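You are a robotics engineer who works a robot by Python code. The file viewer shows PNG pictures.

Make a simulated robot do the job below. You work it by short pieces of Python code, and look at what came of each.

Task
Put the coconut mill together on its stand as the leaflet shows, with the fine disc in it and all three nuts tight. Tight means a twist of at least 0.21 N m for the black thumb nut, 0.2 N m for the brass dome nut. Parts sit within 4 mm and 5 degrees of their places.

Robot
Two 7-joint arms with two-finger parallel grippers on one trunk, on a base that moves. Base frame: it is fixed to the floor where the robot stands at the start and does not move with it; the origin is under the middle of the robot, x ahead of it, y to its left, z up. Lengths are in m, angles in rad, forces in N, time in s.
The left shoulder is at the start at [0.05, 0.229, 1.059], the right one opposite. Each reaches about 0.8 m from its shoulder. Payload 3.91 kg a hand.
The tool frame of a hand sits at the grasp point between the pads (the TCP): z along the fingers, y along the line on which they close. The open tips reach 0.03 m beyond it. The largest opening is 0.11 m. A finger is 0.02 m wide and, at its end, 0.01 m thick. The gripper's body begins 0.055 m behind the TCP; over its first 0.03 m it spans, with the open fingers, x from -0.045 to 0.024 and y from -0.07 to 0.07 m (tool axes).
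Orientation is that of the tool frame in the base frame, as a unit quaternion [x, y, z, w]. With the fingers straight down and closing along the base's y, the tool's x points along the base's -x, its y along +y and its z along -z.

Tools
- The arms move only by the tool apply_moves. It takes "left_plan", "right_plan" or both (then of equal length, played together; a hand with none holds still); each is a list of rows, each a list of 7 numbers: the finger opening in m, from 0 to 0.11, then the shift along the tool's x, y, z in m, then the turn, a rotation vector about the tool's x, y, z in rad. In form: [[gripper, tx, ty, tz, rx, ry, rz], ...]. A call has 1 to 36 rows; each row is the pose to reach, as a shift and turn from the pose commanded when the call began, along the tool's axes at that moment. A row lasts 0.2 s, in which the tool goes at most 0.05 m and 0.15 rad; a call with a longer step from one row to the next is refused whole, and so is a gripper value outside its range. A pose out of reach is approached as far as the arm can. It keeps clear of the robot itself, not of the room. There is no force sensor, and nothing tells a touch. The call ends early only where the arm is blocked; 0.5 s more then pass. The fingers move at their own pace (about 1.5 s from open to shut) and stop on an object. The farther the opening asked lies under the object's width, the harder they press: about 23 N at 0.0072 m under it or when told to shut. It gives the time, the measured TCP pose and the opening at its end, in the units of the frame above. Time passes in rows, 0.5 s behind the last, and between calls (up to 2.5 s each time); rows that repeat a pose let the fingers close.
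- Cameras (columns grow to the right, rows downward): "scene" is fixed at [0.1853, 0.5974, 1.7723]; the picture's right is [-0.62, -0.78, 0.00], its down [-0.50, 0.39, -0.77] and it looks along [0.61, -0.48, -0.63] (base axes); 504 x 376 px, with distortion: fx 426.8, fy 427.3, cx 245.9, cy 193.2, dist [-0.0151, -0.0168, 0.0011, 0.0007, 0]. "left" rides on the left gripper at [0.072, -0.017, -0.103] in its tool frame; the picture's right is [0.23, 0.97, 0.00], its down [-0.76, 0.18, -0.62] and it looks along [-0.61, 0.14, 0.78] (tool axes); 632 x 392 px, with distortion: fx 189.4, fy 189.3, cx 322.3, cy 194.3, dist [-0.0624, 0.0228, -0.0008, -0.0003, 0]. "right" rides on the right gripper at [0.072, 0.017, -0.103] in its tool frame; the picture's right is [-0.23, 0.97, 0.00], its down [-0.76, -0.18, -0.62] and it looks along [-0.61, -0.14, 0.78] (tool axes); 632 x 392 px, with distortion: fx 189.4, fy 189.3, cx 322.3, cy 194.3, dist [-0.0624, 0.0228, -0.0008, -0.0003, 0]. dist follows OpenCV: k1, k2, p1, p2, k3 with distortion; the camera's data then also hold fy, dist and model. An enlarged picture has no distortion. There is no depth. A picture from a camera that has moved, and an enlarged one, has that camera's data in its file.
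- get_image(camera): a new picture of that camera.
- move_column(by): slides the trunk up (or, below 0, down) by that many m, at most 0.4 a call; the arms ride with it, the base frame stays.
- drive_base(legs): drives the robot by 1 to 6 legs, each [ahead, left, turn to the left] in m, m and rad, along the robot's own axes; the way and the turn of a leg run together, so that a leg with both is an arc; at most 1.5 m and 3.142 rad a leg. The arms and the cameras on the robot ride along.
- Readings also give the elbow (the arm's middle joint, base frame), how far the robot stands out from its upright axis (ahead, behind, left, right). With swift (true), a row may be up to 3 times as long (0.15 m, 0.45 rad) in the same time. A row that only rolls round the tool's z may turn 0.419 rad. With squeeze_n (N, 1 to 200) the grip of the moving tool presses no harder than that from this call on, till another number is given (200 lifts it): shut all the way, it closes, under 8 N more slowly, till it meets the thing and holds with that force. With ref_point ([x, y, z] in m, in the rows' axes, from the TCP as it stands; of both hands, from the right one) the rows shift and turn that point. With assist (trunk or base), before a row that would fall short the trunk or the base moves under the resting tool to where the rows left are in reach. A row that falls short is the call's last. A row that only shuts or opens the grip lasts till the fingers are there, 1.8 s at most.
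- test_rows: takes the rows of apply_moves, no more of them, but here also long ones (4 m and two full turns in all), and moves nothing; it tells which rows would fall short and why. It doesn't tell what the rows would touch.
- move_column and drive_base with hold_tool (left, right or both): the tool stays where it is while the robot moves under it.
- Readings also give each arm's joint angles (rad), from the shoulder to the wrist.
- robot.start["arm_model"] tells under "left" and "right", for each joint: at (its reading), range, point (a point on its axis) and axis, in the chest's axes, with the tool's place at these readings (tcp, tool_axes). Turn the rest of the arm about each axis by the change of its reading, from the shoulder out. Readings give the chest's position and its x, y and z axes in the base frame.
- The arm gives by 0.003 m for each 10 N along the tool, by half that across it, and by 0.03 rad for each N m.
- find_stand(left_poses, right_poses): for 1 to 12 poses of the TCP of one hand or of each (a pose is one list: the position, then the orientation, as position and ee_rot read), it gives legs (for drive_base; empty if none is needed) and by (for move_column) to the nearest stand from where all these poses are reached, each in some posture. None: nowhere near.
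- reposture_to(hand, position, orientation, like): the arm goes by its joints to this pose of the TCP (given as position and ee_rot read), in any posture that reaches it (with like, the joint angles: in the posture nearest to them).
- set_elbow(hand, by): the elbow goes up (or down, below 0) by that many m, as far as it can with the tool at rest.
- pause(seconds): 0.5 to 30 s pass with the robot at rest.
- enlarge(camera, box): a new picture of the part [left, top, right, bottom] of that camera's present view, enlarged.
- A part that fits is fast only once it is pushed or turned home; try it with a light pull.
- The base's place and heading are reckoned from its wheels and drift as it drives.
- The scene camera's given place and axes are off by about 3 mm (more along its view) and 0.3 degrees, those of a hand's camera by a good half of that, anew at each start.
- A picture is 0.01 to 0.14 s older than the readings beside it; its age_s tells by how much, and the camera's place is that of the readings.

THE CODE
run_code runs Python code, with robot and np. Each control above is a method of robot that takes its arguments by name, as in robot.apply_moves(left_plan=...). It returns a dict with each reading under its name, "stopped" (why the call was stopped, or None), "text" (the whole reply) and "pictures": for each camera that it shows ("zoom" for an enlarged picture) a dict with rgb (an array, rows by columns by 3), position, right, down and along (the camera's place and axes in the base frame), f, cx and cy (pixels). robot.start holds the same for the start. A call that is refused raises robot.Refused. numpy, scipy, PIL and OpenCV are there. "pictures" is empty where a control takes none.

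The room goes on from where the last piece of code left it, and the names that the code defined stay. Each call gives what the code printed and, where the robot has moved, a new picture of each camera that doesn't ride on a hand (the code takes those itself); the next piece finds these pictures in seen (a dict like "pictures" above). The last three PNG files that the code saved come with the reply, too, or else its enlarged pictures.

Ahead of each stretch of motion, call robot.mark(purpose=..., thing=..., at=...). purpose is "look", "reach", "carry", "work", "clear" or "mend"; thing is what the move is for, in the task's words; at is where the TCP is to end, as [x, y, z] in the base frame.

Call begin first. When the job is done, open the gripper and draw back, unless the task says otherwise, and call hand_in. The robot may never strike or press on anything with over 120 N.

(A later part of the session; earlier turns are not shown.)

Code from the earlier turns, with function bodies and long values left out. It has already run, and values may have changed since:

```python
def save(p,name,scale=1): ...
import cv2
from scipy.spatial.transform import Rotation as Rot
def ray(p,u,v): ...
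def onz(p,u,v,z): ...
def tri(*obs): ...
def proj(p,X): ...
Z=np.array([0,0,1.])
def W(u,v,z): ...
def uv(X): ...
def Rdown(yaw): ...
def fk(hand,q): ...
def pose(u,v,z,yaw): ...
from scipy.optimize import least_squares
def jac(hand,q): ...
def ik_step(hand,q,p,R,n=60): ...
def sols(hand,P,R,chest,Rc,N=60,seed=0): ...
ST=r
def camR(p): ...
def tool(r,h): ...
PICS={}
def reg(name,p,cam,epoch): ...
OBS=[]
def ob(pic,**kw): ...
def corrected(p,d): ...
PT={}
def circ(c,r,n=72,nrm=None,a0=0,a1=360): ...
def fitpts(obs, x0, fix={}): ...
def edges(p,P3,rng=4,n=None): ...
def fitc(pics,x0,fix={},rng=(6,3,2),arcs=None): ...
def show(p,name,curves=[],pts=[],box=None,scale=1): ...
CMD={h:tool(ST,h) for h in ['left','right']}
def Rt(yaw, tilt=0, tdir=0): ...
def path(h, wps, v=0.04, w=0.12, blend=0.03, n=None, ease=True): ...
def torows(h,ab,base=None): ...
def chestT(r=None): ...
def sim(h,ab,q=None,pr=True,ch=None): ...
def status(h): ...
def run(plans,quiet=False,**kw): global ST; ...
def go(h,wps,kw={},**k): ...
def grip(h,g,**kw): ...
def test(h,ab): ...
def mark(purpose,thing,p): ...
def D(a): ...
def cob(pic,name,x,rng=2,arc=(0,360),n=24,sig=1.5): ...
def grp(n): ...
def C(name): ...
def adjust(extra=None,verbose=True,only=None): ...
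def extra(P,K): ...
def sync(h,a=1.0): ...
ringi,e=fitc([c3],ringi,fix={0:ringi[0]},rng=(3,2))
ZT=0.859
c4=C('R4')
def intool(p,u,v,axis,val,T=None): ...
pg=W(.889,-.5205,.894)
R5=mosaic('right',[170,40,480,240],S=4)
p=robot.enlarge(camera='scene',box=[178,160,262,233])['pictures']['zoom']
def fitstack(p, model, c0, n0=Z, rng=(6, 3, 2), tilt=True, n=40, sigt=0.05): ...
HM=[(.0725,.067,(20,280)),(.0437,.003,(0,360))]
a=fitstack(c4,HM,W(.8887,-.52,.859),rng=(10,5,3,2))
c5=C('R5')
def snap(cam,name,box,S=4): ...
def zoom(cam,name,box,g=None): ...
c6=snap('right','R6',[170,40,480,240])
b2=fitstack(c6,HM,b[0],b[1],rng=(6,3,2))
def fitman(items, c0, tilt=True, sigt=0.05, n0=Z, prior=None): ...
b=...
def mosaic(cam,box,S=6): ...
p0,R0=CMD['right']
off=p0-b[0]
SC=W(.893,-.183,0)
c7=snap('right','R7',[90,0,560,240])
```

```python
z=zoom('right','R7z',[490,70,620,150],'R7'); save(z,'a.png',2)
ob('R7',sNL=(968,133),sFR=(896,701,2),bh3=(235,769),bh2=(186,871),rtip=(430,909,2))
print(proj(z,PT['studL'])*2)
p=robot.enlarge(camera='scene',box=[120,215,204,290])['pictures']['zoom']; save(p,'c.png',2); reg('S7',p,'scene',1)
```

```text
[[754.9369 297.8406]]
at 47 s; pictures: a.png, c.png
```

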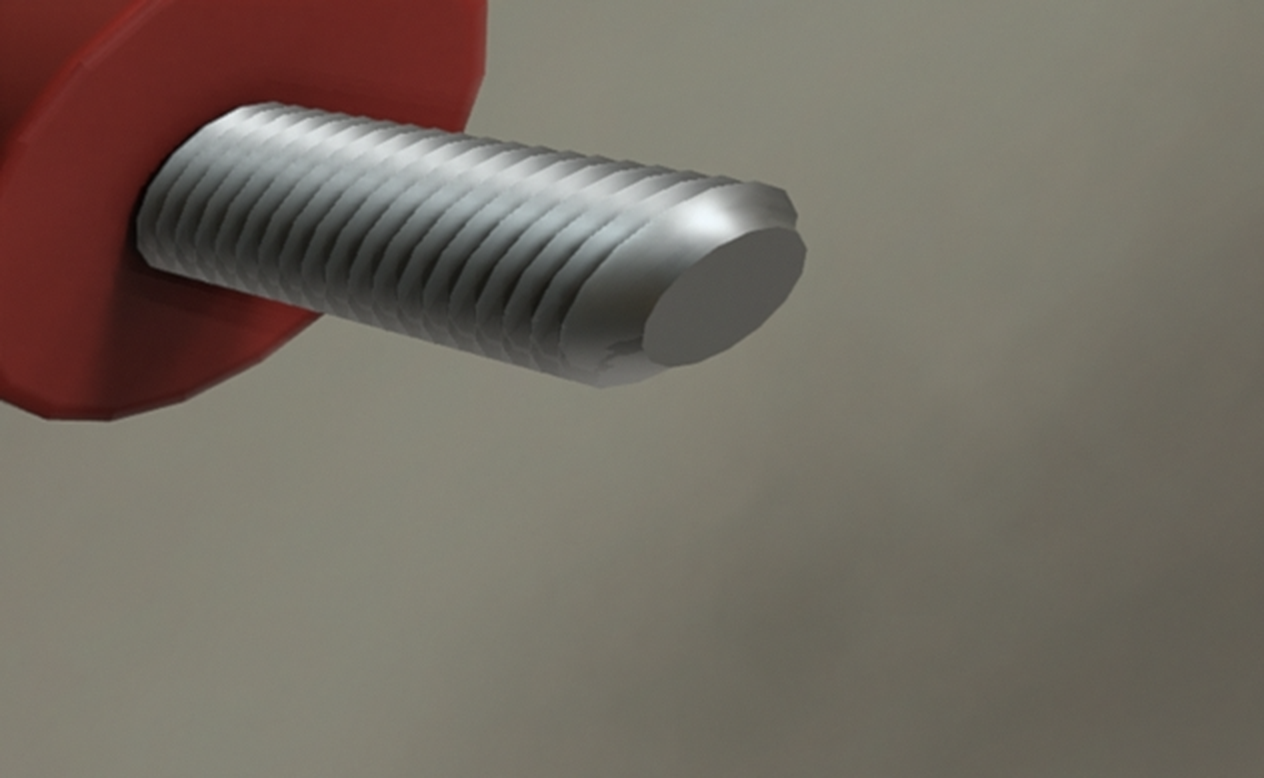

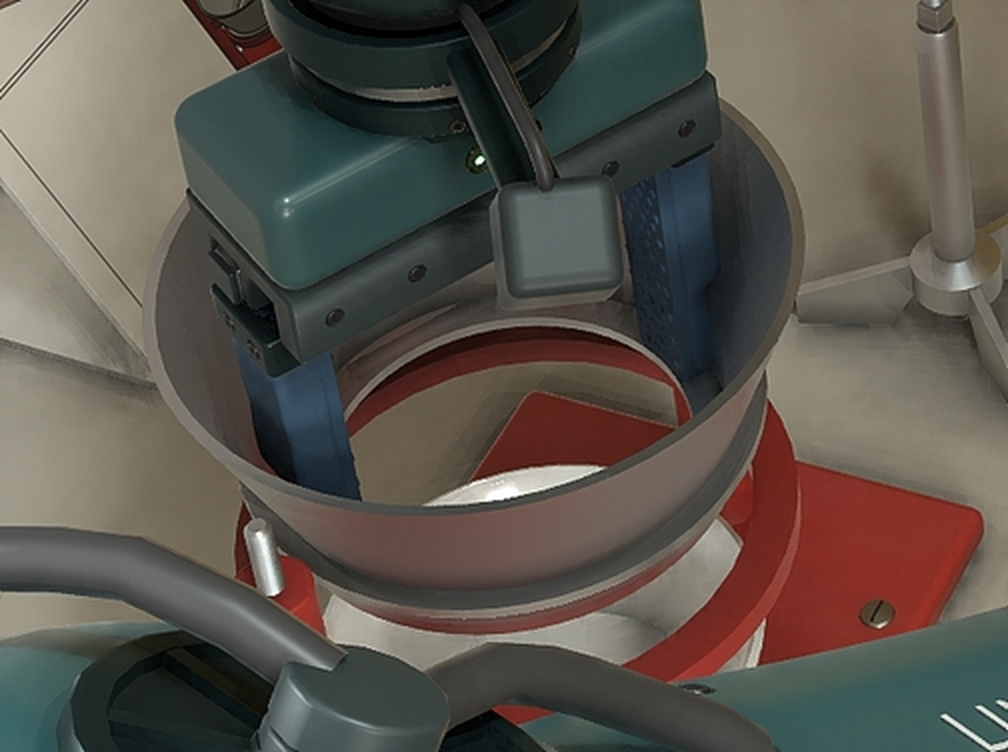

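```python
ob('R7z',studL=(725/2,296/2,1.5)); ob('S7',studL=(256/2,524/2),sNR=(876/2,614/2))
adjust(extra,only=['studL','studR','rtip','fine','bh2'])
c7=C('R7')
HM=[(.0725,.067,(20,280)),(.0437,.003,(0,360))]
b=fitman([(c7,.0725,.067,[(382,690),(405,572),(470,458),(560,382),(670,324),(850,278),(945,274),(1130,302),(1290,378),(1405,488),(1455,590),(1473,695),(1457,800),(415,843)]),
          (c7,.0437,.003,[(717,620),(922,440),(1128,620),(920,807),(740,530),(1100,530),(760,740),(1080,740)])],SC+Z*.985)
print('hopper',uv(b[0]),uv(b[1]),b[2])
print('stand',uv(PT['studL']+PT['studR'])/2)
s7=C('S7')
print('scene rim',fitpts([(s7,np.array([(141,315),(805,240),(440,516),(740,115),(200,450),(700,440),(185,195)])/2)],[.893,-.183,1.05,.076],fix={3:.076}))
print('ring in R3',fitc([C('R3')],ringi,fix={3:ringi[3]},rng=(3,2)))
show(c7,'a.png',[circ(b[0]+b[1]*h,r,72,b[1]) for r,h,_ in HM]+[circ(W(*ringi[:3]),ringi[3])],box=[300,200,1600,950])
```

```text
rms 3.3 cost 125.1
  big ('R1', 'sNL', 1801, 39, 1.2) [-2.3001  3.2829]
  big ('R3', 'bl1', 1283, 845, 2) [0.1781 2.0842]
  big ('R7', 'rtip', 430, 909, 2) [-12.969   34.2916]
  big ('S3', 'rtip', 158.4, 309.2, 0.8) [-0.035   2.1201]
left [-0.1  0.7  0.7 -0.1 -0.   0.3]
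right [-0.3 -1.6 -1.9 -1.5  0.1  1.1]
scene [ 4.   7.1 -1.8  2.4 -3.7 -4.2]
 pd L1 [-0.   0.2  0.2 -0.1 -0.   0.3]
 pd R1 [-0.1 -0.2 -0.2 -0.5 -1.1 -1.4]
 pd R2 [ 0.3 -1.1  0.3  0.7  0.3  2. ]
 pd R3 [-0.   0.2 -0.  -1.7 -0.6  0.6]
 pd R7 [-0.3  0.5 -0.7 -0.   1.6  0. ]
bh2 [ 0.7762 -0.5949  0.8679]
fine [ 1.0897 -0.0935  0.8768]
rtip [ 0.8635 -0.3697  0.9963]
studL [ 0.8927 -0.089   1.0653]
studR [ 0.8935 -0.2768  1.0653]
hopper [ 0.8928 -0.1851  0.9855] [-0.0072  0.0004  1.    ] 0.4845349480110128
stand [ 0.8931 -0.1829  1.0653]
scene rim (array([ 0.892 , -0.1819,  1.0533,  0.076 ]), 0.288310738007308)
ring in R3 (array([ 0.8934, -0.1829,  0.9688,  0.0568]), 0.08054715519918709)
at 47 s; pictures: a.png
```

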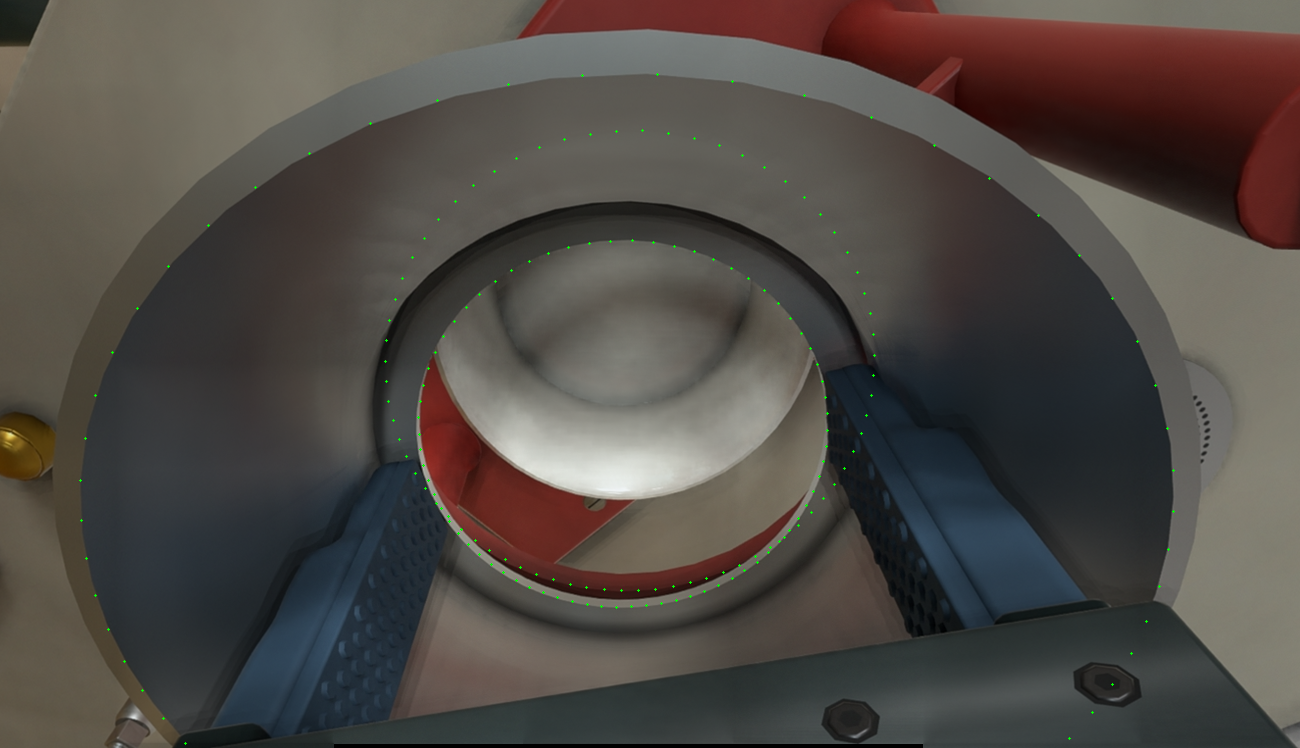

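```python
OBS[:]=[o for o in OBS if not(o[0]=='R7' and o[1]=='rtip')]
adjust(extra,only=['studL','studR','rtip','fine','bh2'])
c7=C('R7'); s7=C('S7')
it=[(c7,.0725,.067,[(382,690),(405,572),(470,458),(560,382),(670,324),(850,278),(945,274),(1130,302),(1290,378),(1405,488),(1455,590),(1473,695),(1457,800),(415,843)]),
          (c7,.0437,.003,[(717,620),(922,440),(1128,620),(920,807),(740,530),(1100,530),(760,740),(1080,740)])]
b=fitman(it,SC+Z*.985); print('hopper',uv(b[0]),uv(b[1]),b[2])
e=edges(s7,circ(W(.892,-.1819,1.0533),.076,40),2)
b2=fitman([(s7,.076,.067,e)],b[0],n0=b[1],tilt=False,prior=lambda y:(y[2]-b[0][2])/1e-4); print('scene',uv(b2[0]),b2[2])
print('stand',uv(PT['studL']+PT['studR'])/2)
show(s7,'a.png',[circ(b[0]+b[1]*.067,.076,72,b[1]),circ(W(.8934,-.1829,.9688),.0677)],scale=2.5)
```

```text
rms 0.62 cost 33.4
  big ('R1', 'sNL', 1801, 39, 1.2) [-1.9032  3.3237]
  big ('R3', 'bl1', 1283, 845, 2) [0.0158 2.8385]
left [-0.1  0.6  0.5 -0.1 -0.1  0.3]
right [-0.1 -1.7 -1.6 -0.9 -0.4  0.1]
scene [ 4.9  6.9 -2.   2.3 -4.3 -4.3]
 pd L1 [-0.   0.2  0.2 -0.1 -0.1  0.3]
 pd R1 [-0.4 -0.3 -0.4 -1.  -0.7 -0.8]
 pd R2 [ 0.2 -0.8  0.   1.   0.4  0.9]
 pd R3 [ 0.   0.3  0.1 -1.9 -0.6  0.6]
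 pd R7 [ 0.2  0.2 -0.2  0.9  0.4 -0.6]
bh2 [ 0.7762 -0.5953  0.8676]
fine [ 1.0895 -0.0936  0.8767]
rtip [ 0.8632 -0.3699  0.9969]
studL [ 0.8925 -0.0892  1.0651]
studR [ 0.8934 -0.277   1.0651]
hopper [ 0.8931 -0.1848  0.9846] [-0.0045  0.001   1.    ] 0.48433659435876575
scene [ 0.8938 -0.1846  0.9846] 0.6794230841641263
stand [ 0.8929 -0.1831  1.0651]
at 47 s; pictures: a.png
```

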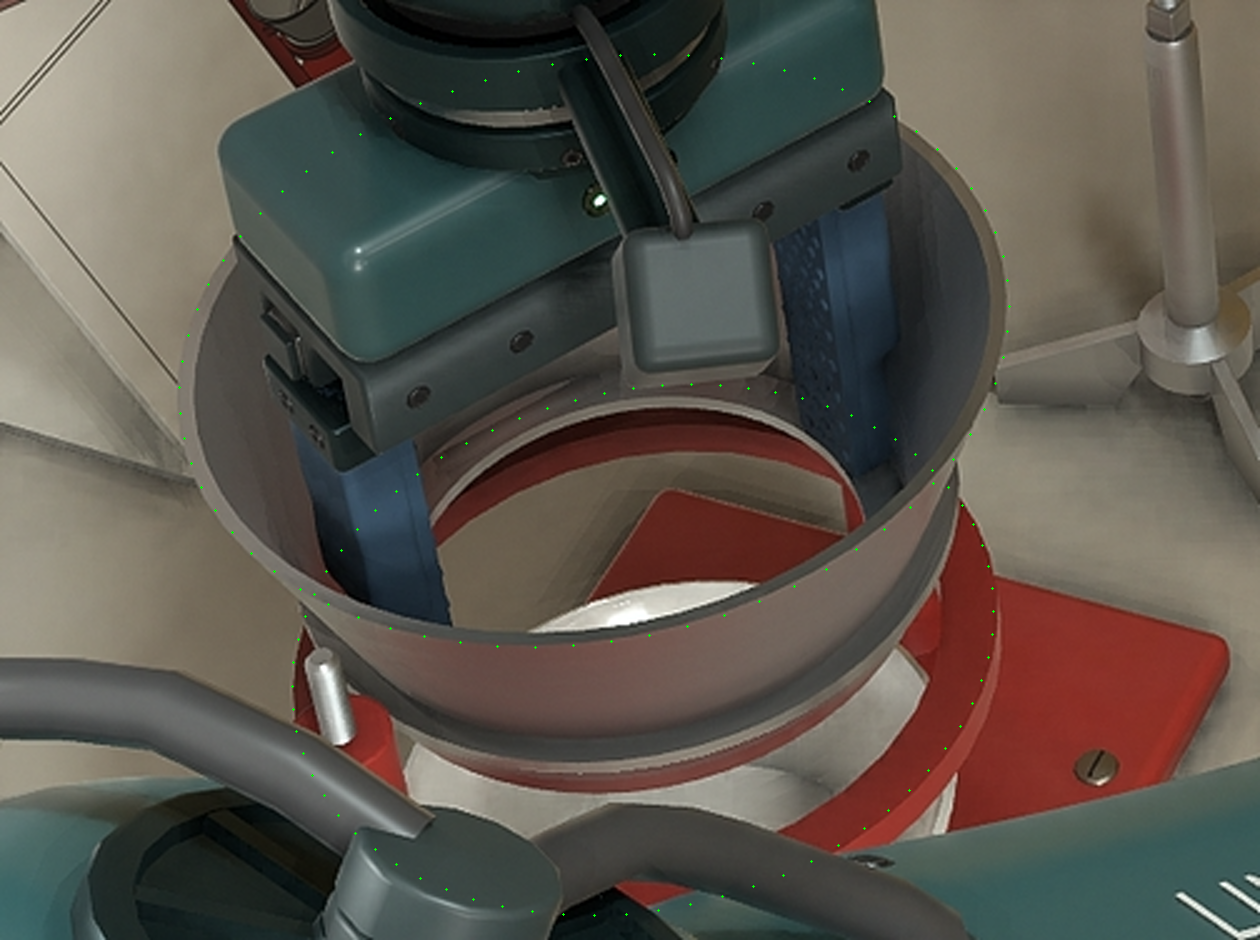

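```python
p0,R0=CMD['right']; d=W(-0.0001,0.0016,0)
go('right',[(p0+d-Z*0.008,),(p0+d-Z*0.028,)],v=0.007,blend=0.005)
p=robot.enlarge(camera='scene',box=[120,222,204,297])['pictures']['zoom']; save(p,'c.png',2); reg('S8',p,'scene',1); s8=C('S8')
e=edges(s8,circ(SC+Z*1.0236,.076,40),3)
b2=fitman([(s8,.076,.067,e)],SC+Z*.9566,tilt=False,prior=lambda y:(y[:2]-SC[:2])/3e-4); print('scene',uv(b2[0]),b2[2])
show(s8,'a.png',[circ(b2[0]+b2[1]*.067,.076,72,b2[1])],scale=2.5)
```

```text
right t 50.5 tcp [ 0.8923 -0.1835  0.9922] err mm [-0.1  0.7 -0.8] mrad [ 0. -1. -1.] grip 0.0849 
   q [1.77, 0.051, -1.948, 1.719, -1.417, 1.182, -1.005] elbow [ 0.883 -0.462  1.293] chest [ 0.525 -0.241  1.239] stopped None
scene [ 0.8935 -0.1823  0.9572] 0.197696264798655
at 51 s; pictures: scene, c.png, a.png
```

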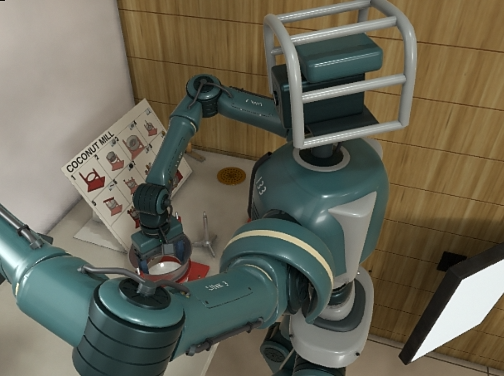

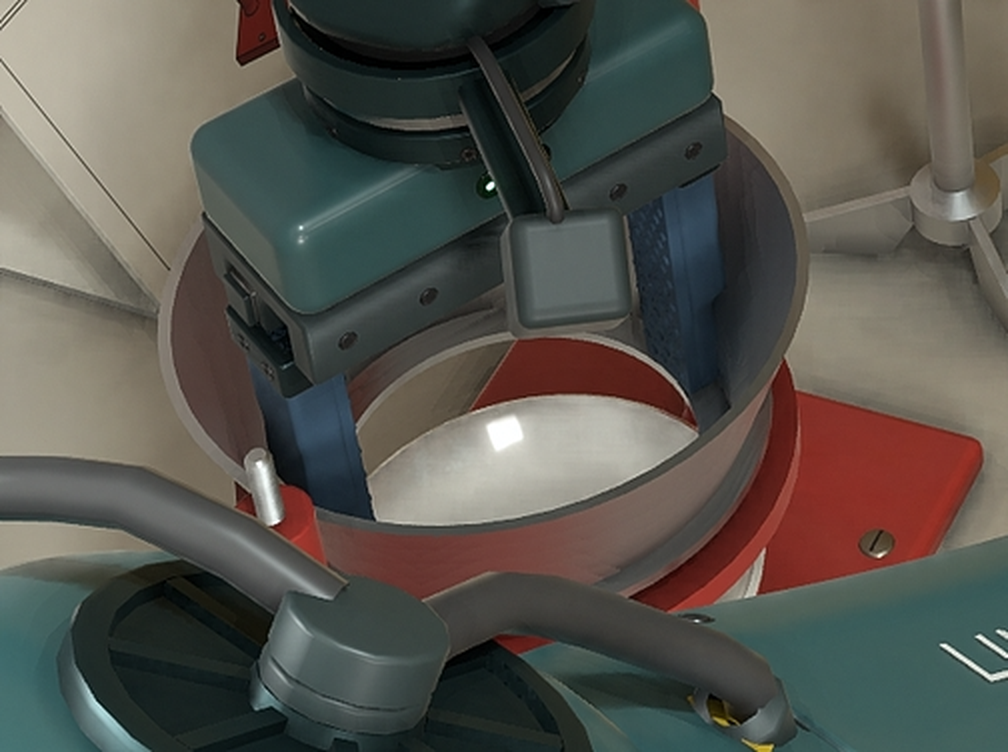

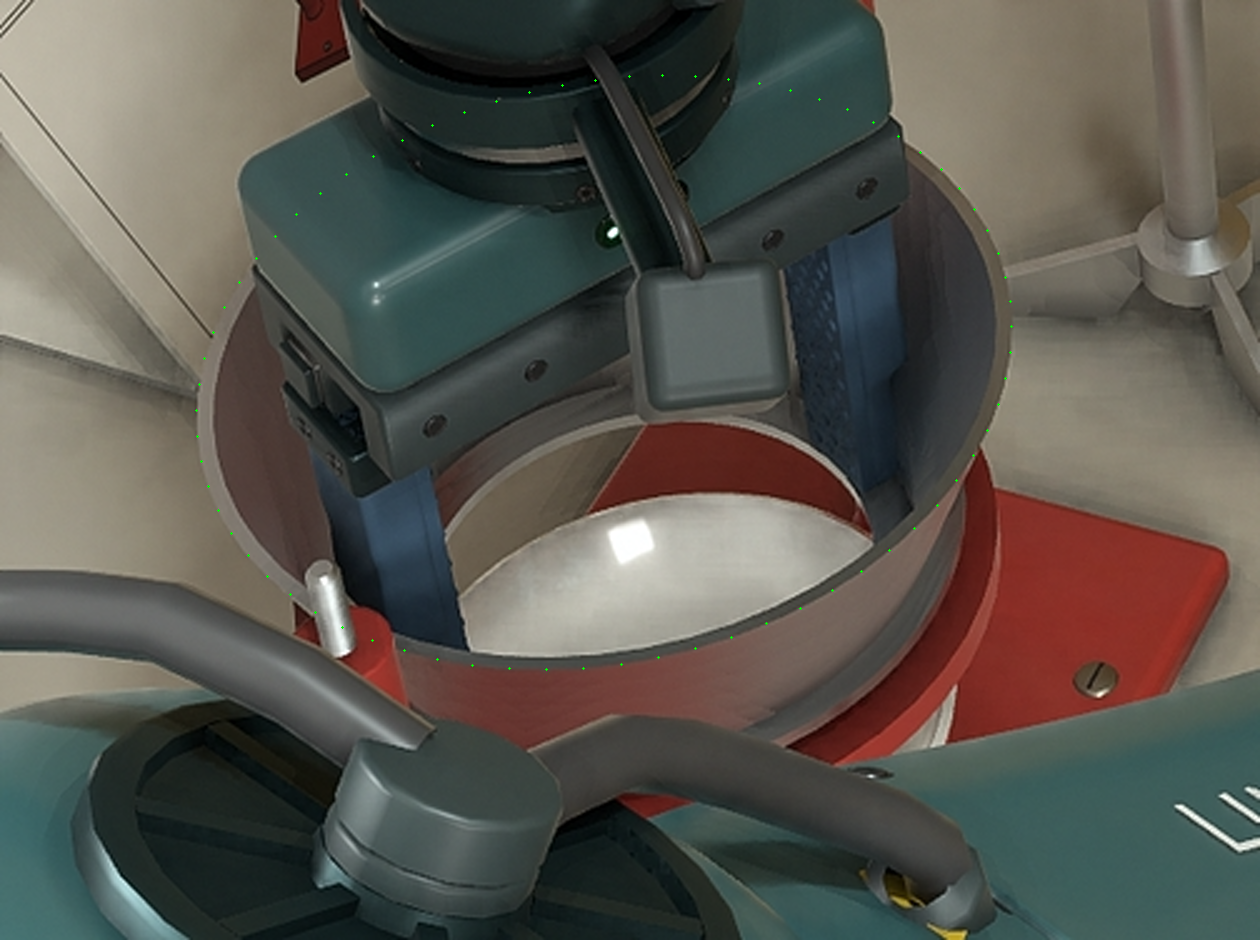

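```python
p0,R0=CMD['right']
go('right',[(p0-Z*0.006,)],v=0.005)
def hopz():
    s=zoom('scene','tmp',[120,222,204,297]); c=SC+Z*.953
    for g in (6,3,2):
        e=edges(s,circ(c+Z*.067,.076,40,None,110,290),g); c=fitman([(s,.076,.067,e)],c,tilt=False,prior=lambda y:(y[:2]-SC[:2])/3e-4)[0]
    show(s,'a.png',[circ(c+Z*.067,.076,72)],scale=2.5); return uv(c)
print(hopz())
```

```text
right t 53.8 tcp [ 0.8924 -0.1833  0.9859] err mm [ 0.1  1.  -1.1] mrad [ 0. -1. -1.] grip 0.0848 
   q [1.759, 0.049, -1.957, 1.717, -1.428, 1.173, -1.002] elbow [ 0.885 -0.462  1.289] chest [ 0.525 -0.241  1.239] stopped None
[ 0.8931 -0.1829  0.9548]
at 54 s; pictures: scene, a.png
```

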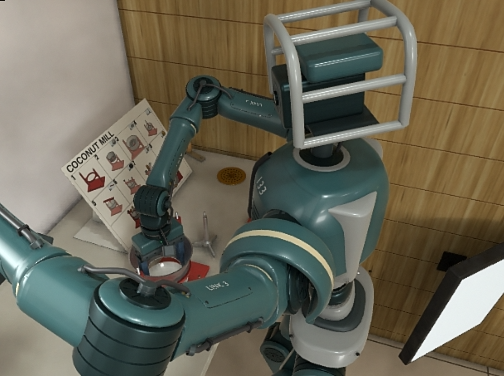

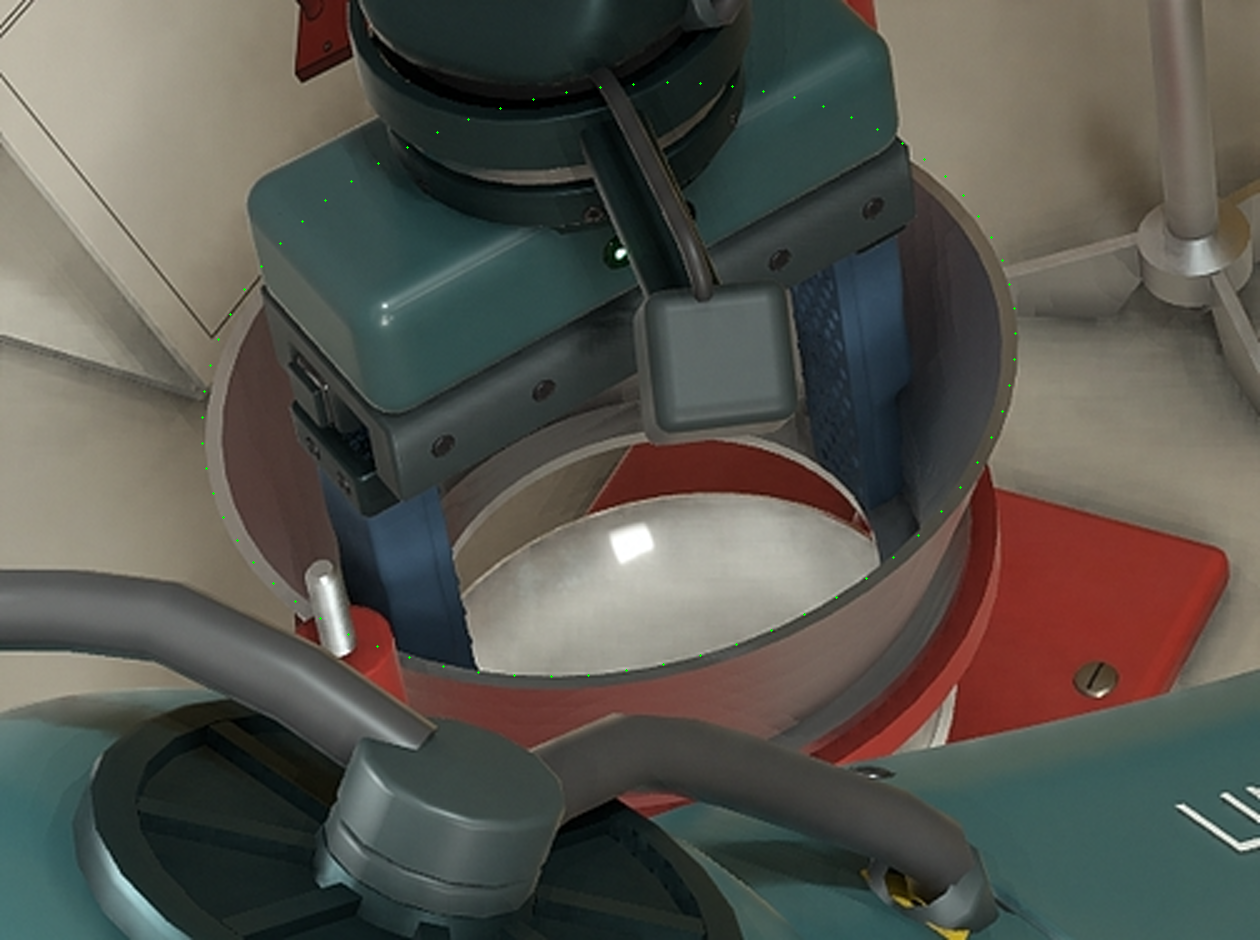

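```python
t=C('R2t'); ax=uv(PT['rtip'])
def onaxis(p,u,v,c):
    # point of the ray closest to the vertical axis through c (uv) -> z, and lateral miss
    o,d=ray(p,u,v); c=W(c[0],c[1],0); s=((c-o)[:2]@d[:2])/(d[:2]@d[:2]); X=o+s*d; return X[2],np.cross(d[:2]/np.linalg.norm(d[:2]),(X-c)[:2])
def f(y):
    a,r,z1,z0=y; res=[]
    for k,(u,v),zz in [(1,(524,315),z1),(0,(652,435),z1),(-1,(650,488),z1),(0,(797,415),z0),(-1,(802,468),z0)]:
        res+=list(proj(t,W(ax[0],ax[1],zz)+r*D(a+90*k))[0]-np.array([u,v])/2)
    return res
s=least_squares(f,[-30,.0056,.986,.978],x_scale=[1,1e-4,1e-4,1e-4]); print(s.x,s.fun)
for b in ['bl1','bl2','bl3']:
    d=uv(PT[b])-ax; print(b,np.degrees(np.arctan2(d[1],d[0])),np.hypot(d[0],d[1]))
r2=C('R2r')
for n,(u,v) in dict(shaftL=(365,440),shaftR=(435,554),shaft2L=(1035,361),shaft2R=(1085,441),hubtopL=(1022,304),hubtopR=(1140,486),hubbotL=(1075,303),hubbotR=(1195,452),pinL=(1185,357),pinR=(1212,400)).items(): print(n,onaxis(r2,u/2.5,v/2.5,ax))
```

```text
[-58.8685   0.0047   0.9847   0.9776] [-0.1613  1.6226 -0.6312  0.4947  1.4242  1.7895  1.4312 -1.1711 -1.7147 -0.3812]
bl1 18.226123287360082 0.047638900641399126
bl2 -102.28206181740799 0.046510723503101356
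bl3 138.84732035501557 0.04627275527982233
shaftL (np.float64(0.9746391522424899), array(-0.0062))
shaftR (np.float64(0.9770693545950241), array(0.0057))
shaft2L (np.float64(0.8892842726314748), array(-0.0057))
shaft2R (np.float64(0.8884784393552133), array(0.0055))
hubtopL (np.float64(0.8865313896956118), array(-0.013))
hubtopR (np.float64(0.8836504073053759), array(0.0129))
hubbotL (np.float64(0.87766873095656), array(-0.0125))
hubbotR (np.float64(0.8701557849382766), array(0.0097))
pinL (np.float64(0.8626263671085346), array(-0.0037))
pinR (np.float64(0.8615893079568391), array(0.0028))
at 54 s; pictures: none, as the robot has not moved
```

```python
p0,R0=CMD['right']
run({'right':[(p0-Z*0.002,R0,0.11),(p0-Z*0.002,R0,0.075),(p0-Z*0.002,R0,0.07)]},quiet=True)
sync('right',0.7); p0,R0=CMD['right']
RT=W(*uv(PT['rtip'])[:2],0)
mark('clear','hopper',RT+Z*1.07)
go('right',[(p0+Z*0.135,None,0.05),(RT+Z*1.125,Rt(-45),0.04),(RT+Z*1.07,)])
c9=snap('right','R9',[200,0,600,215]); save(c9,'b.png')
s=zoom('scene','S9',[120,222,204,297]); save(s,'a.png',2.5)
```

```text
right t 59.5 tcp [ 0.8658 -0.3708  1.0681] err mm [ 2.6 -0.9 -1.9] mrad [-2.  1.  1.] grip 0.0398 
   q [1.972, 0.719, -1.936, 2.229, -1.384, 1.319, -0.913] elbow [ 0.805 -0.659  1.331] chest [ 0.525 -0.241  1.24 ] stopped None
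at 60 s; pictures: scene, b.png, a.png
```

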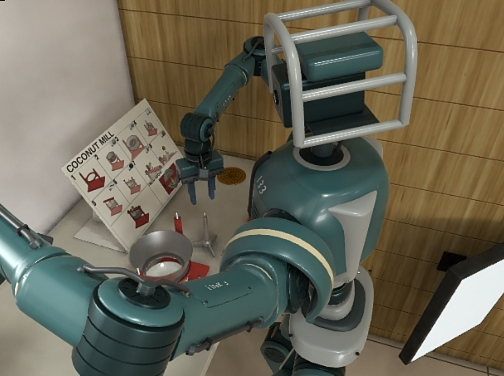

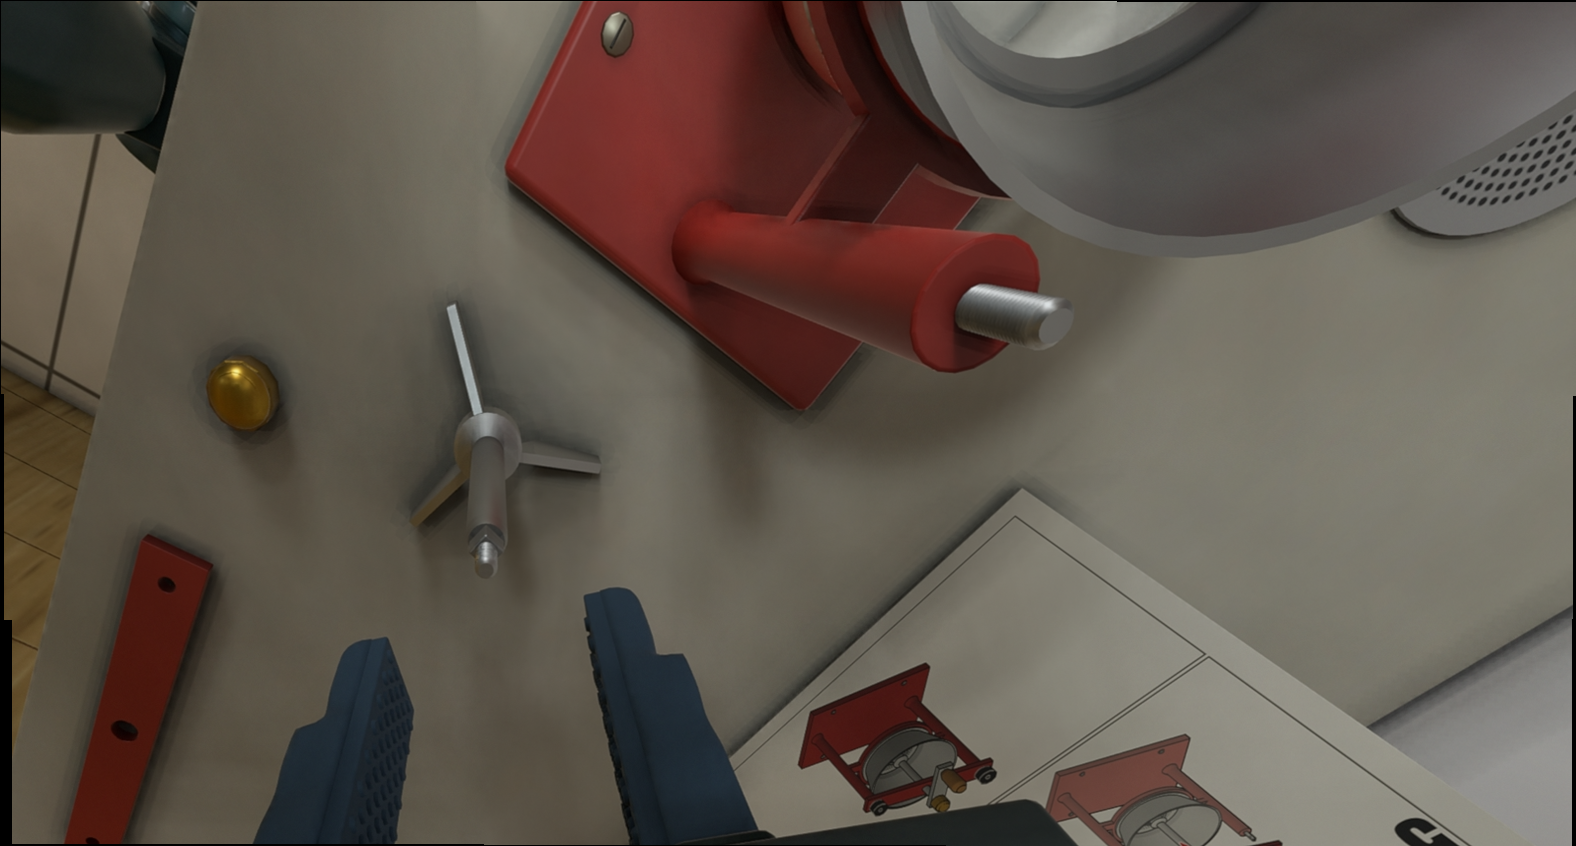

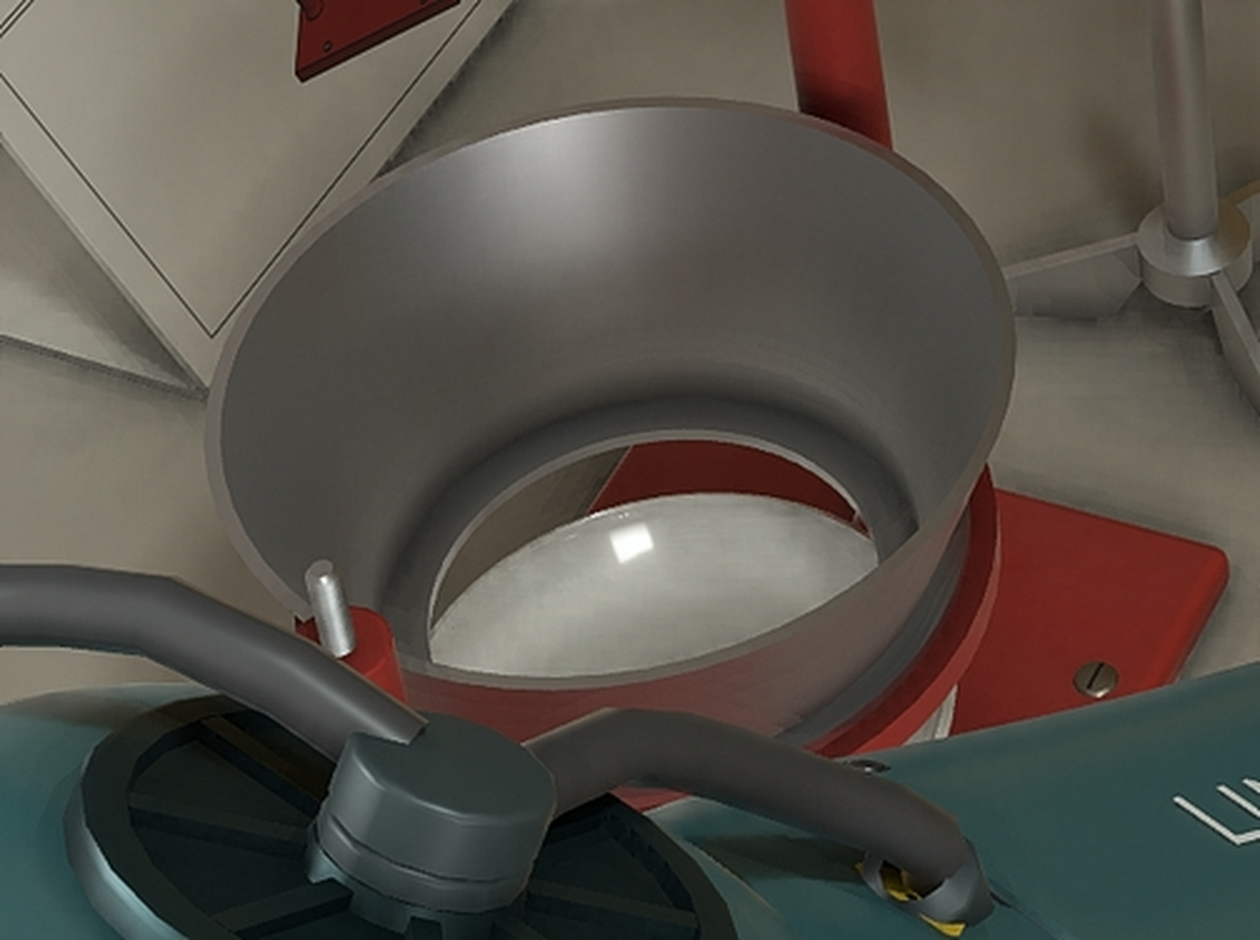

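```python
ob('R9',studR=(1056,325),sNR=(617,34),rtip=(485,568,2),bh3=(166,584),bh2=(124,730),bl3=(451,306,2),bl1=(598,469,2),bl2=(416,522,2),lfBL=(1022,489,3))
adjust(extra,only=['studL','studR','rtip','fine','bh2'])
c,Rc=chestT(); ql=np.array(ST['left_joint angles']); print(ql); status('left')
Rl=Rt(-110,30,0); pl=W(1.245,-0.03,1.06)
s=sols('left',pl,Rl,c,Rc)
for x in s[:12]: print(round(x[0],2),x[1].round(2),x[2].round(2))
print('cam',uv(pl+Rl@np.array([.072,-.017,-.103])))
sync('left')
ab=path('left',[(pl,Rl,0.06)]); print(len(ab),test('left',ab)); o=sim('left',ab)
def camat(h,p,R):
    m={'left':([.072,-.017,-.103],[[.23,.973,0],[-.76,.18,-.623],[-.607,.143,.781]]),'right':([.072,.017,-.103],[[-.23,.973,0],[-.76,-.18,-.623],[-.607,-.143,.781]])}[h]
    A=np.array(m[1])@R.T; return dict(position=p+R@np.array(m[0]),right=A[0],down=A[1],along=A[2],f=189.4,cx=322.3,cy=194.3)
print(proj(camat('left',pl,Rl),np.array([W(1.307,-.459,.86),W(1.3,-.8,.86),W(1.24,-.36,1.1),W(1.35,-.36,1.1),W(1.15,-.8,.86)])))
```

```text
rms 0.63 cost 39.0
  big ('R1', 'sNL', 1801, 39, 1.2) [-1.9727  3.227 ]
  big ('R3', 'bl1', 1283, 845, 2) [-0.0365  3.1489]
left [ 0.1  0.6  0.5 -0.3 -0.   0.3]
right [-0.1 -1.8 -1.9 -1.3 -0.2 -0.1]
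scene [ 5.6  7.2 -2.3  2.5 -4.9 -4.1]
 pd L1 [ 0.   0.2  0.2 -0.3 -0.   0.3]
 pd R1 [-0.5 -0.4 -0.2 -1.1 -0.4 -0.6]
 pd R2 [ 0.2 -1.   0.2  1.1  0.7  0.9]
 pd R3 [ 0.1  0.2  0.2 -1.5 -0.5  0.7]
 pd R7 [ 0.1  0.1  0.1  1.   0.9 -0.4]
 pd R9 [-0.   0.4 -1.1 -0.7 -0.8 -0.7]
bh2 [ 0.7764 -0.5952  0.8673]
fine [ 1.0898 -0.0934  0.8765]
rtip [ 0.8632 -0.3698  0.9967]
studL [ 0.8925 -0.089   1.0649]
studR [ 0.8935 -0.2771  1.0649]
[-0.305  2.215  0.463  1.658  2.187 -1.592  0.344]
left t 59.5 tcp [0.933  0.1497 1.2468] err mm [ 0.4 -0.7 -0.2] mrad [0. 0. 0.] grip 0.11 
   q [-0.305, 2.215, 0.463, 1.658, 2.187, -1.592, 0.344] elbow [0.646 0.233 1.417] chest [ 0.525 -0.241  1.24 ] stopped None
0.75 [ 1.56  0.35 -1.62  0.79  1.36 -1.06 -1.41] [0.87 0.08 1.24]
0.74 [ 1.48  0.34 -1.41  0.79 -1.95  1.13  1.7 ] [0.87 0.08 1.22]
0.71 [ 1.37  0.31 -1.1   0.79  0.93 -1.24 -1.5 ] [0.87 0.07 1.19]
0.69 [ 1.34  0.29 -1.    0.79  0.86 -1.26 -1.52] [0.87 0.06 1.18]
0.68 [ 1.32  0.28 -0.96  0.79  0.82 -1.28 -1.54] [0.87 0.06 1.18]
0.59 [ 1.69  0.32 -1.97  0.79  1.66 -0.93 -1.4 ] [0.87 0.07 1.27]
0.54 [ 1.2   0.14 -0.48  0.79  0.41 -1.39 -1.7 ] [0.87 0.03 1.14]
0.5 [ 1.18  0.1  -0.38  0.79  0.32 -1.4  -1.74] [0.87 0.02 1.14]
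0.49 [ 1.3   0.26 -0.9   0.79 -2.37  1.29  1.59] [0.87 0.06 1.17]
0.42 [ 1.28  0.24 -0.81  0.79 -2.45  1.32  1.56] [0.87 0.05 1.17]
0.4 [ 1.27  0.24 -0.79  0.79 -2.47  1.32  1.55] [0.87 0.05 1.16]
0.39 [ 1.27  0.23 -0.78  0.79 -2.47  1.33  1.55] [0.87 0.05 1.16]
cam [1.201  0.0435 1.1535]
18 left hand would fall short: row 13, 14, 15, 16, 17, 18 (row 13: joint 1, 2 at its end (1 is at the shoulder); short by 0.017 m and 0.07 rad; another posture of the arm reaches the last pose; with assist the robot looks for a place from which the rows are in reach)
0 [-0.33  2.23  0.48  1.66  2.18 -1.57  0.31] el [0.65  0.229 1.42 ] wr [0.938 0.144 1.433] err 0.0000
3 [-0.53  2.34  0.57  1.62  2.1  -1.41  0.07] el [0.699 0.205 1.424] wr [0.979 0.098 1.399] err 0.0000
6 [-0.72  2.46  0.65  1.54  2.01 -1.25 -0.18] el [0.746 0.177 1.416] wr [1.016 0.057 1.361] err 0.0000
9 [-0.9   2.57  0.73  1.42  1.91 -1.11 -0.44] el [0.789 0.149 1.394] wr [1.053 0.023 1.322] err 0.0000
12 [-1.15  2.57  1.    1.31  1.66 -1.09 -0.72] el [0.821 0.147 1.339] wr [1.079 0.003 1.284] err 0.0124
15 [-1.15  2.57  0.91  1.34  1.65 -0.89 -1.02] el [0.821 0.147 1.338] wr [1.075 0.008 1.258] err 0.0650
17 [-1.15  2.57  0.88  1.34  1.67 -0.81 -1.17] el [0.821 0.148 1.337] wr [1.074 0.011 1.249] err 0.0882
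[[323.68   263.6902]
 [331.6718 310.9699]
 [356.3257 365.1405]
 [405.8904 322.7541]
 [298.1437 334.4782]]
at 60 s; pictures: scene
```

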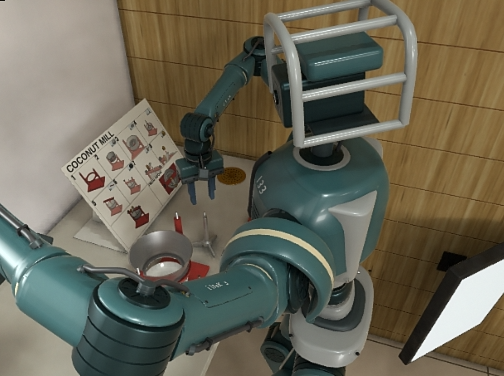

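```python
TG=np.array([W(1.307,-.459,.86),W(1.3,-.83,.86),W(1.35,-.45,.86),W(1.16,-.8,.86)])
sh=c+Rc@np.array([.05,.229,0]); best=[]
for yaw in range(-170,-59,15):
  for tilt in (30,40,50,60):
    for td in range(-90,1,15):
        R=Rt(yaw,tilt,td); wr=W(1.165,0.02,1.2); p=wr+0.19*R[:,2]; cm=camat('left',p,R); q=proj(cm,TG)
        if q[:,1].max()<205 and q[:,1].min()>30 and abs(q[:,0]-322).max()<230: best.append((tilt,-uv(cm['position'])[0],yaw,td,uv(p),q.round()))
best.sort(key=lambda x:x[:2])
for t_ in (30,40,50,60):
    for b in [b for b in best if b[0]==t_][:2]: print(b[:5],b[5].ravel())
def jpath(h,q0,q1,n=8):
    c,Rc=chestT()
    for s in np.linspace(0,1,n+1):
        p,R,pts,_=fk(h,q0+s*(q1-q0)); print(round(s,2),'tcp',uv(c+Rc@p).round(3),'z',uv(Rc@R[:,2]).round(2),'el',uv(c+Rc@pts[3]).round(2),'wr',uv(c+Rc@pts[5]).round(2))
```

```text
(30, np.float64(-1.2541246538001645), -170, -60, array([ 1.2125, -0.0623,  1.0355])) [432. 129. 479. 158. 441. 109. 453. 191.]
(30, np.float64(-1.2445824083882966), -170, -75, array([ 1.1896, -0.0718,  1.0355])) [441. 100. 484. 135. 453.  78. 452. 169.]
(40, np.float64(-1.2599034633847797), -170, -60, array([ 1.2261, -0.0858,  1.0545])) [387. 129. 431. 151. 392. 110. 413. 184.]
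(40, np.float64(-1.2522779056320434), -155, -60, array([ 1.2261, -0.0858,  1.0545])) [372. 143. 404. 173. 380. 127. 382. 200.]
(50, np.float64(-1.2647320081881013), -170, -60, array([ 1.2378, -0.106 ,  1.0779])) [347. 131. 391. 149. 349. 113. 378. 181.]
(50, np.float64(-1.2582965427488957), -155, -60, array([ 1.2378, -0.106 ,  1.0779])) [335. 136. 369. 163. 341. 119. 352. 190.]
(60, np.float64(-1.2684635753196425), -170, -60, array([ 1.2473, -0.1225,  1.105 ])) [308. 135. 355. 149. 309. 118. 346. 181.]
(60, np.float64(-1.263406779379102), -155, -60, array([ 1.2473, -0.1225,  1.105 ])) [297. 130. 336. 155. 301. 113. 322. 183.]
at 60 s; pictures: none, as the robot has not moved
```

```python
Rl=Rt(-155,30,-70); pl=W(1.195,-0.04,1.04)
print(proj(camat('left',pl,Rl),TG).round(),uv(camat('left',pl,Rl)['position']))
s=[x for x in sols('left',pl,Rl,c,Rc,N=100) if x[1][5]<0]
for x in s[:4]: print(round(x[0],2),x[1].round(2),x[2].round(2))
qlook=s[0][1]; jpath('left',ql,qlook)
```

```text
[[421. 141.]
 [446. 176.]
 [433. 125.]
 [417. 200.]] [1.2365 0.0513 1.1176]
0.44 [ 1.41  0.37 -1.24  0.61  1.72 -1.34 -2.56] [0.86 0.09 1.2 ]
0.44 [ 1.42  0.38 -1.27  0.61  1.74 -1.33 -2.56] [0.86 0.09 1.2 ]
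0.44 [ 1.32  0.32 -0.88  0.61  1.39 -1.45 -2.56] [0.86 0.08 1.18]
0.44 [ 1.45  0.38 -1.35  0.61  1.81 -1.31 -2.56] [0.86 0.09 1.21]
0.0 tcp [0.933 0.15  1.247] z [ 0. -0. -1.] el [0.64 0.23 1.42] wr [0.93 0.15 1.44]
0.12 tcp [0.926 0.246 1.236] z [ 0.16 -0.15 -0.98] el [0.6  0.27 1.37] wr [0.9  0.28 1.42]
0.25 tcp [0.92  0.31  1.185] z [ 0.28 -0.29 -0.92] el [0.58 0.29 1.3 ] wr [0.87 0.37 1.36]
0.38 tcp [0.935 0.329 1.111] z [ 0.34 -0.42 -0.84] el [0.59 0.3  1.23] wr [0.87 0.41 1.27]
0.5 tcp [0.976 0.3   1.038] z [ 0.35 -0.54 -0.77] el [0.63 0.29 1.17] wr [0.91 0.4  1.18]
0.62 tcp [1.035 0.232 0.989] z [ 0.3  -0.62 -0.73] el [0.69 0.26 1.14] wr [0.98 0.35 1.13]
0.75 tcp [1.098 0.141 0.973] z [ 0.22 -0.65 -0.73] el [0.76 0.21 1.13] wr [1.06 0.26 1.11]
0.88 tcp [1.152 0.045 0.992] z [ 0.16 -0.6  -0.78] el [0.82 0.15 1.15] wr [1.12 0.16 1.14]
1.0 tcp [ 1.195 -0.04   1.04 ] z [ 0.17 -0.47 -0.87] el [0.86 0.09 1.2 ] wr [1.16 0.05 1.2 ]
at 60 s; pictures: none, as the robot has not moved
```

```python
Lc=robot.get_image(camera='left')['pictures']['left']
bx=[uv(onz(Lc,u/2,v/2,ZT)) for u,v in [(735,357),(855,383),(700,440)]]; print(bx)
if min(b[0] for b in bx)>1.15:
    mark('look','thumb nuts behind the leaflet, on the way to the fine disc',pl)
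    r=robot.reposture_to(hand='left',position=[float(x) for x in pl],orientation=[float(x) for x in Rot.from_matrix(Rl).as_quat()],like=[float(x) for x in qlook]); ST=r
    CMD['left']=(pl,Rl); status('left')
    p=robot.get_image(camera='left')['pictures']['left']; save(p,'left.png',2)
    cl2=snap('left','L2',[330,70,540,230],S=6); save(cl2,'b.png')
```

```text
[array([1.1459, 0.3467, 0.859 ]), array([1.1456, 0.5628, 0.859 ]), array([1.3353, 0.3545, 0.859 ])]
at 60 s; pictures: none, as the robot has not moved
```

```python
mark('look','thumb nuts behind the leaflet',pl)
r=robot.reposture_to(hand='left',position=[float(x) for x in pl],orientation=[float(x) for x in Rot.from_matrix(Rl).as_quat()],like=[float(x) for x in qlook]); ST=r
CMD['left']=(pl,Rl); status('left')
p=robot.get_image(camera='left')['pictures']['left']; save(p,'left.png',2)
cl2=snap('left','L2',[330,70,540,230],S=6); save(cl2,'b.png')
```

```text
left t 63.9 tcp [ 1.195  -0.0394  1.0403] err mm [-0.   0.6  0.3] mrad [-3. -1.  1.] grip 0.11 
   q [1.391, 0.356, -1.127, 0.592, 1.623, -1.377, -2.562] elbow [0.864 0.081 1.194] chest [ 0.524 -0.241  1.238] stopped None
at 64 s; pictures: scene, left.png, b.png
```

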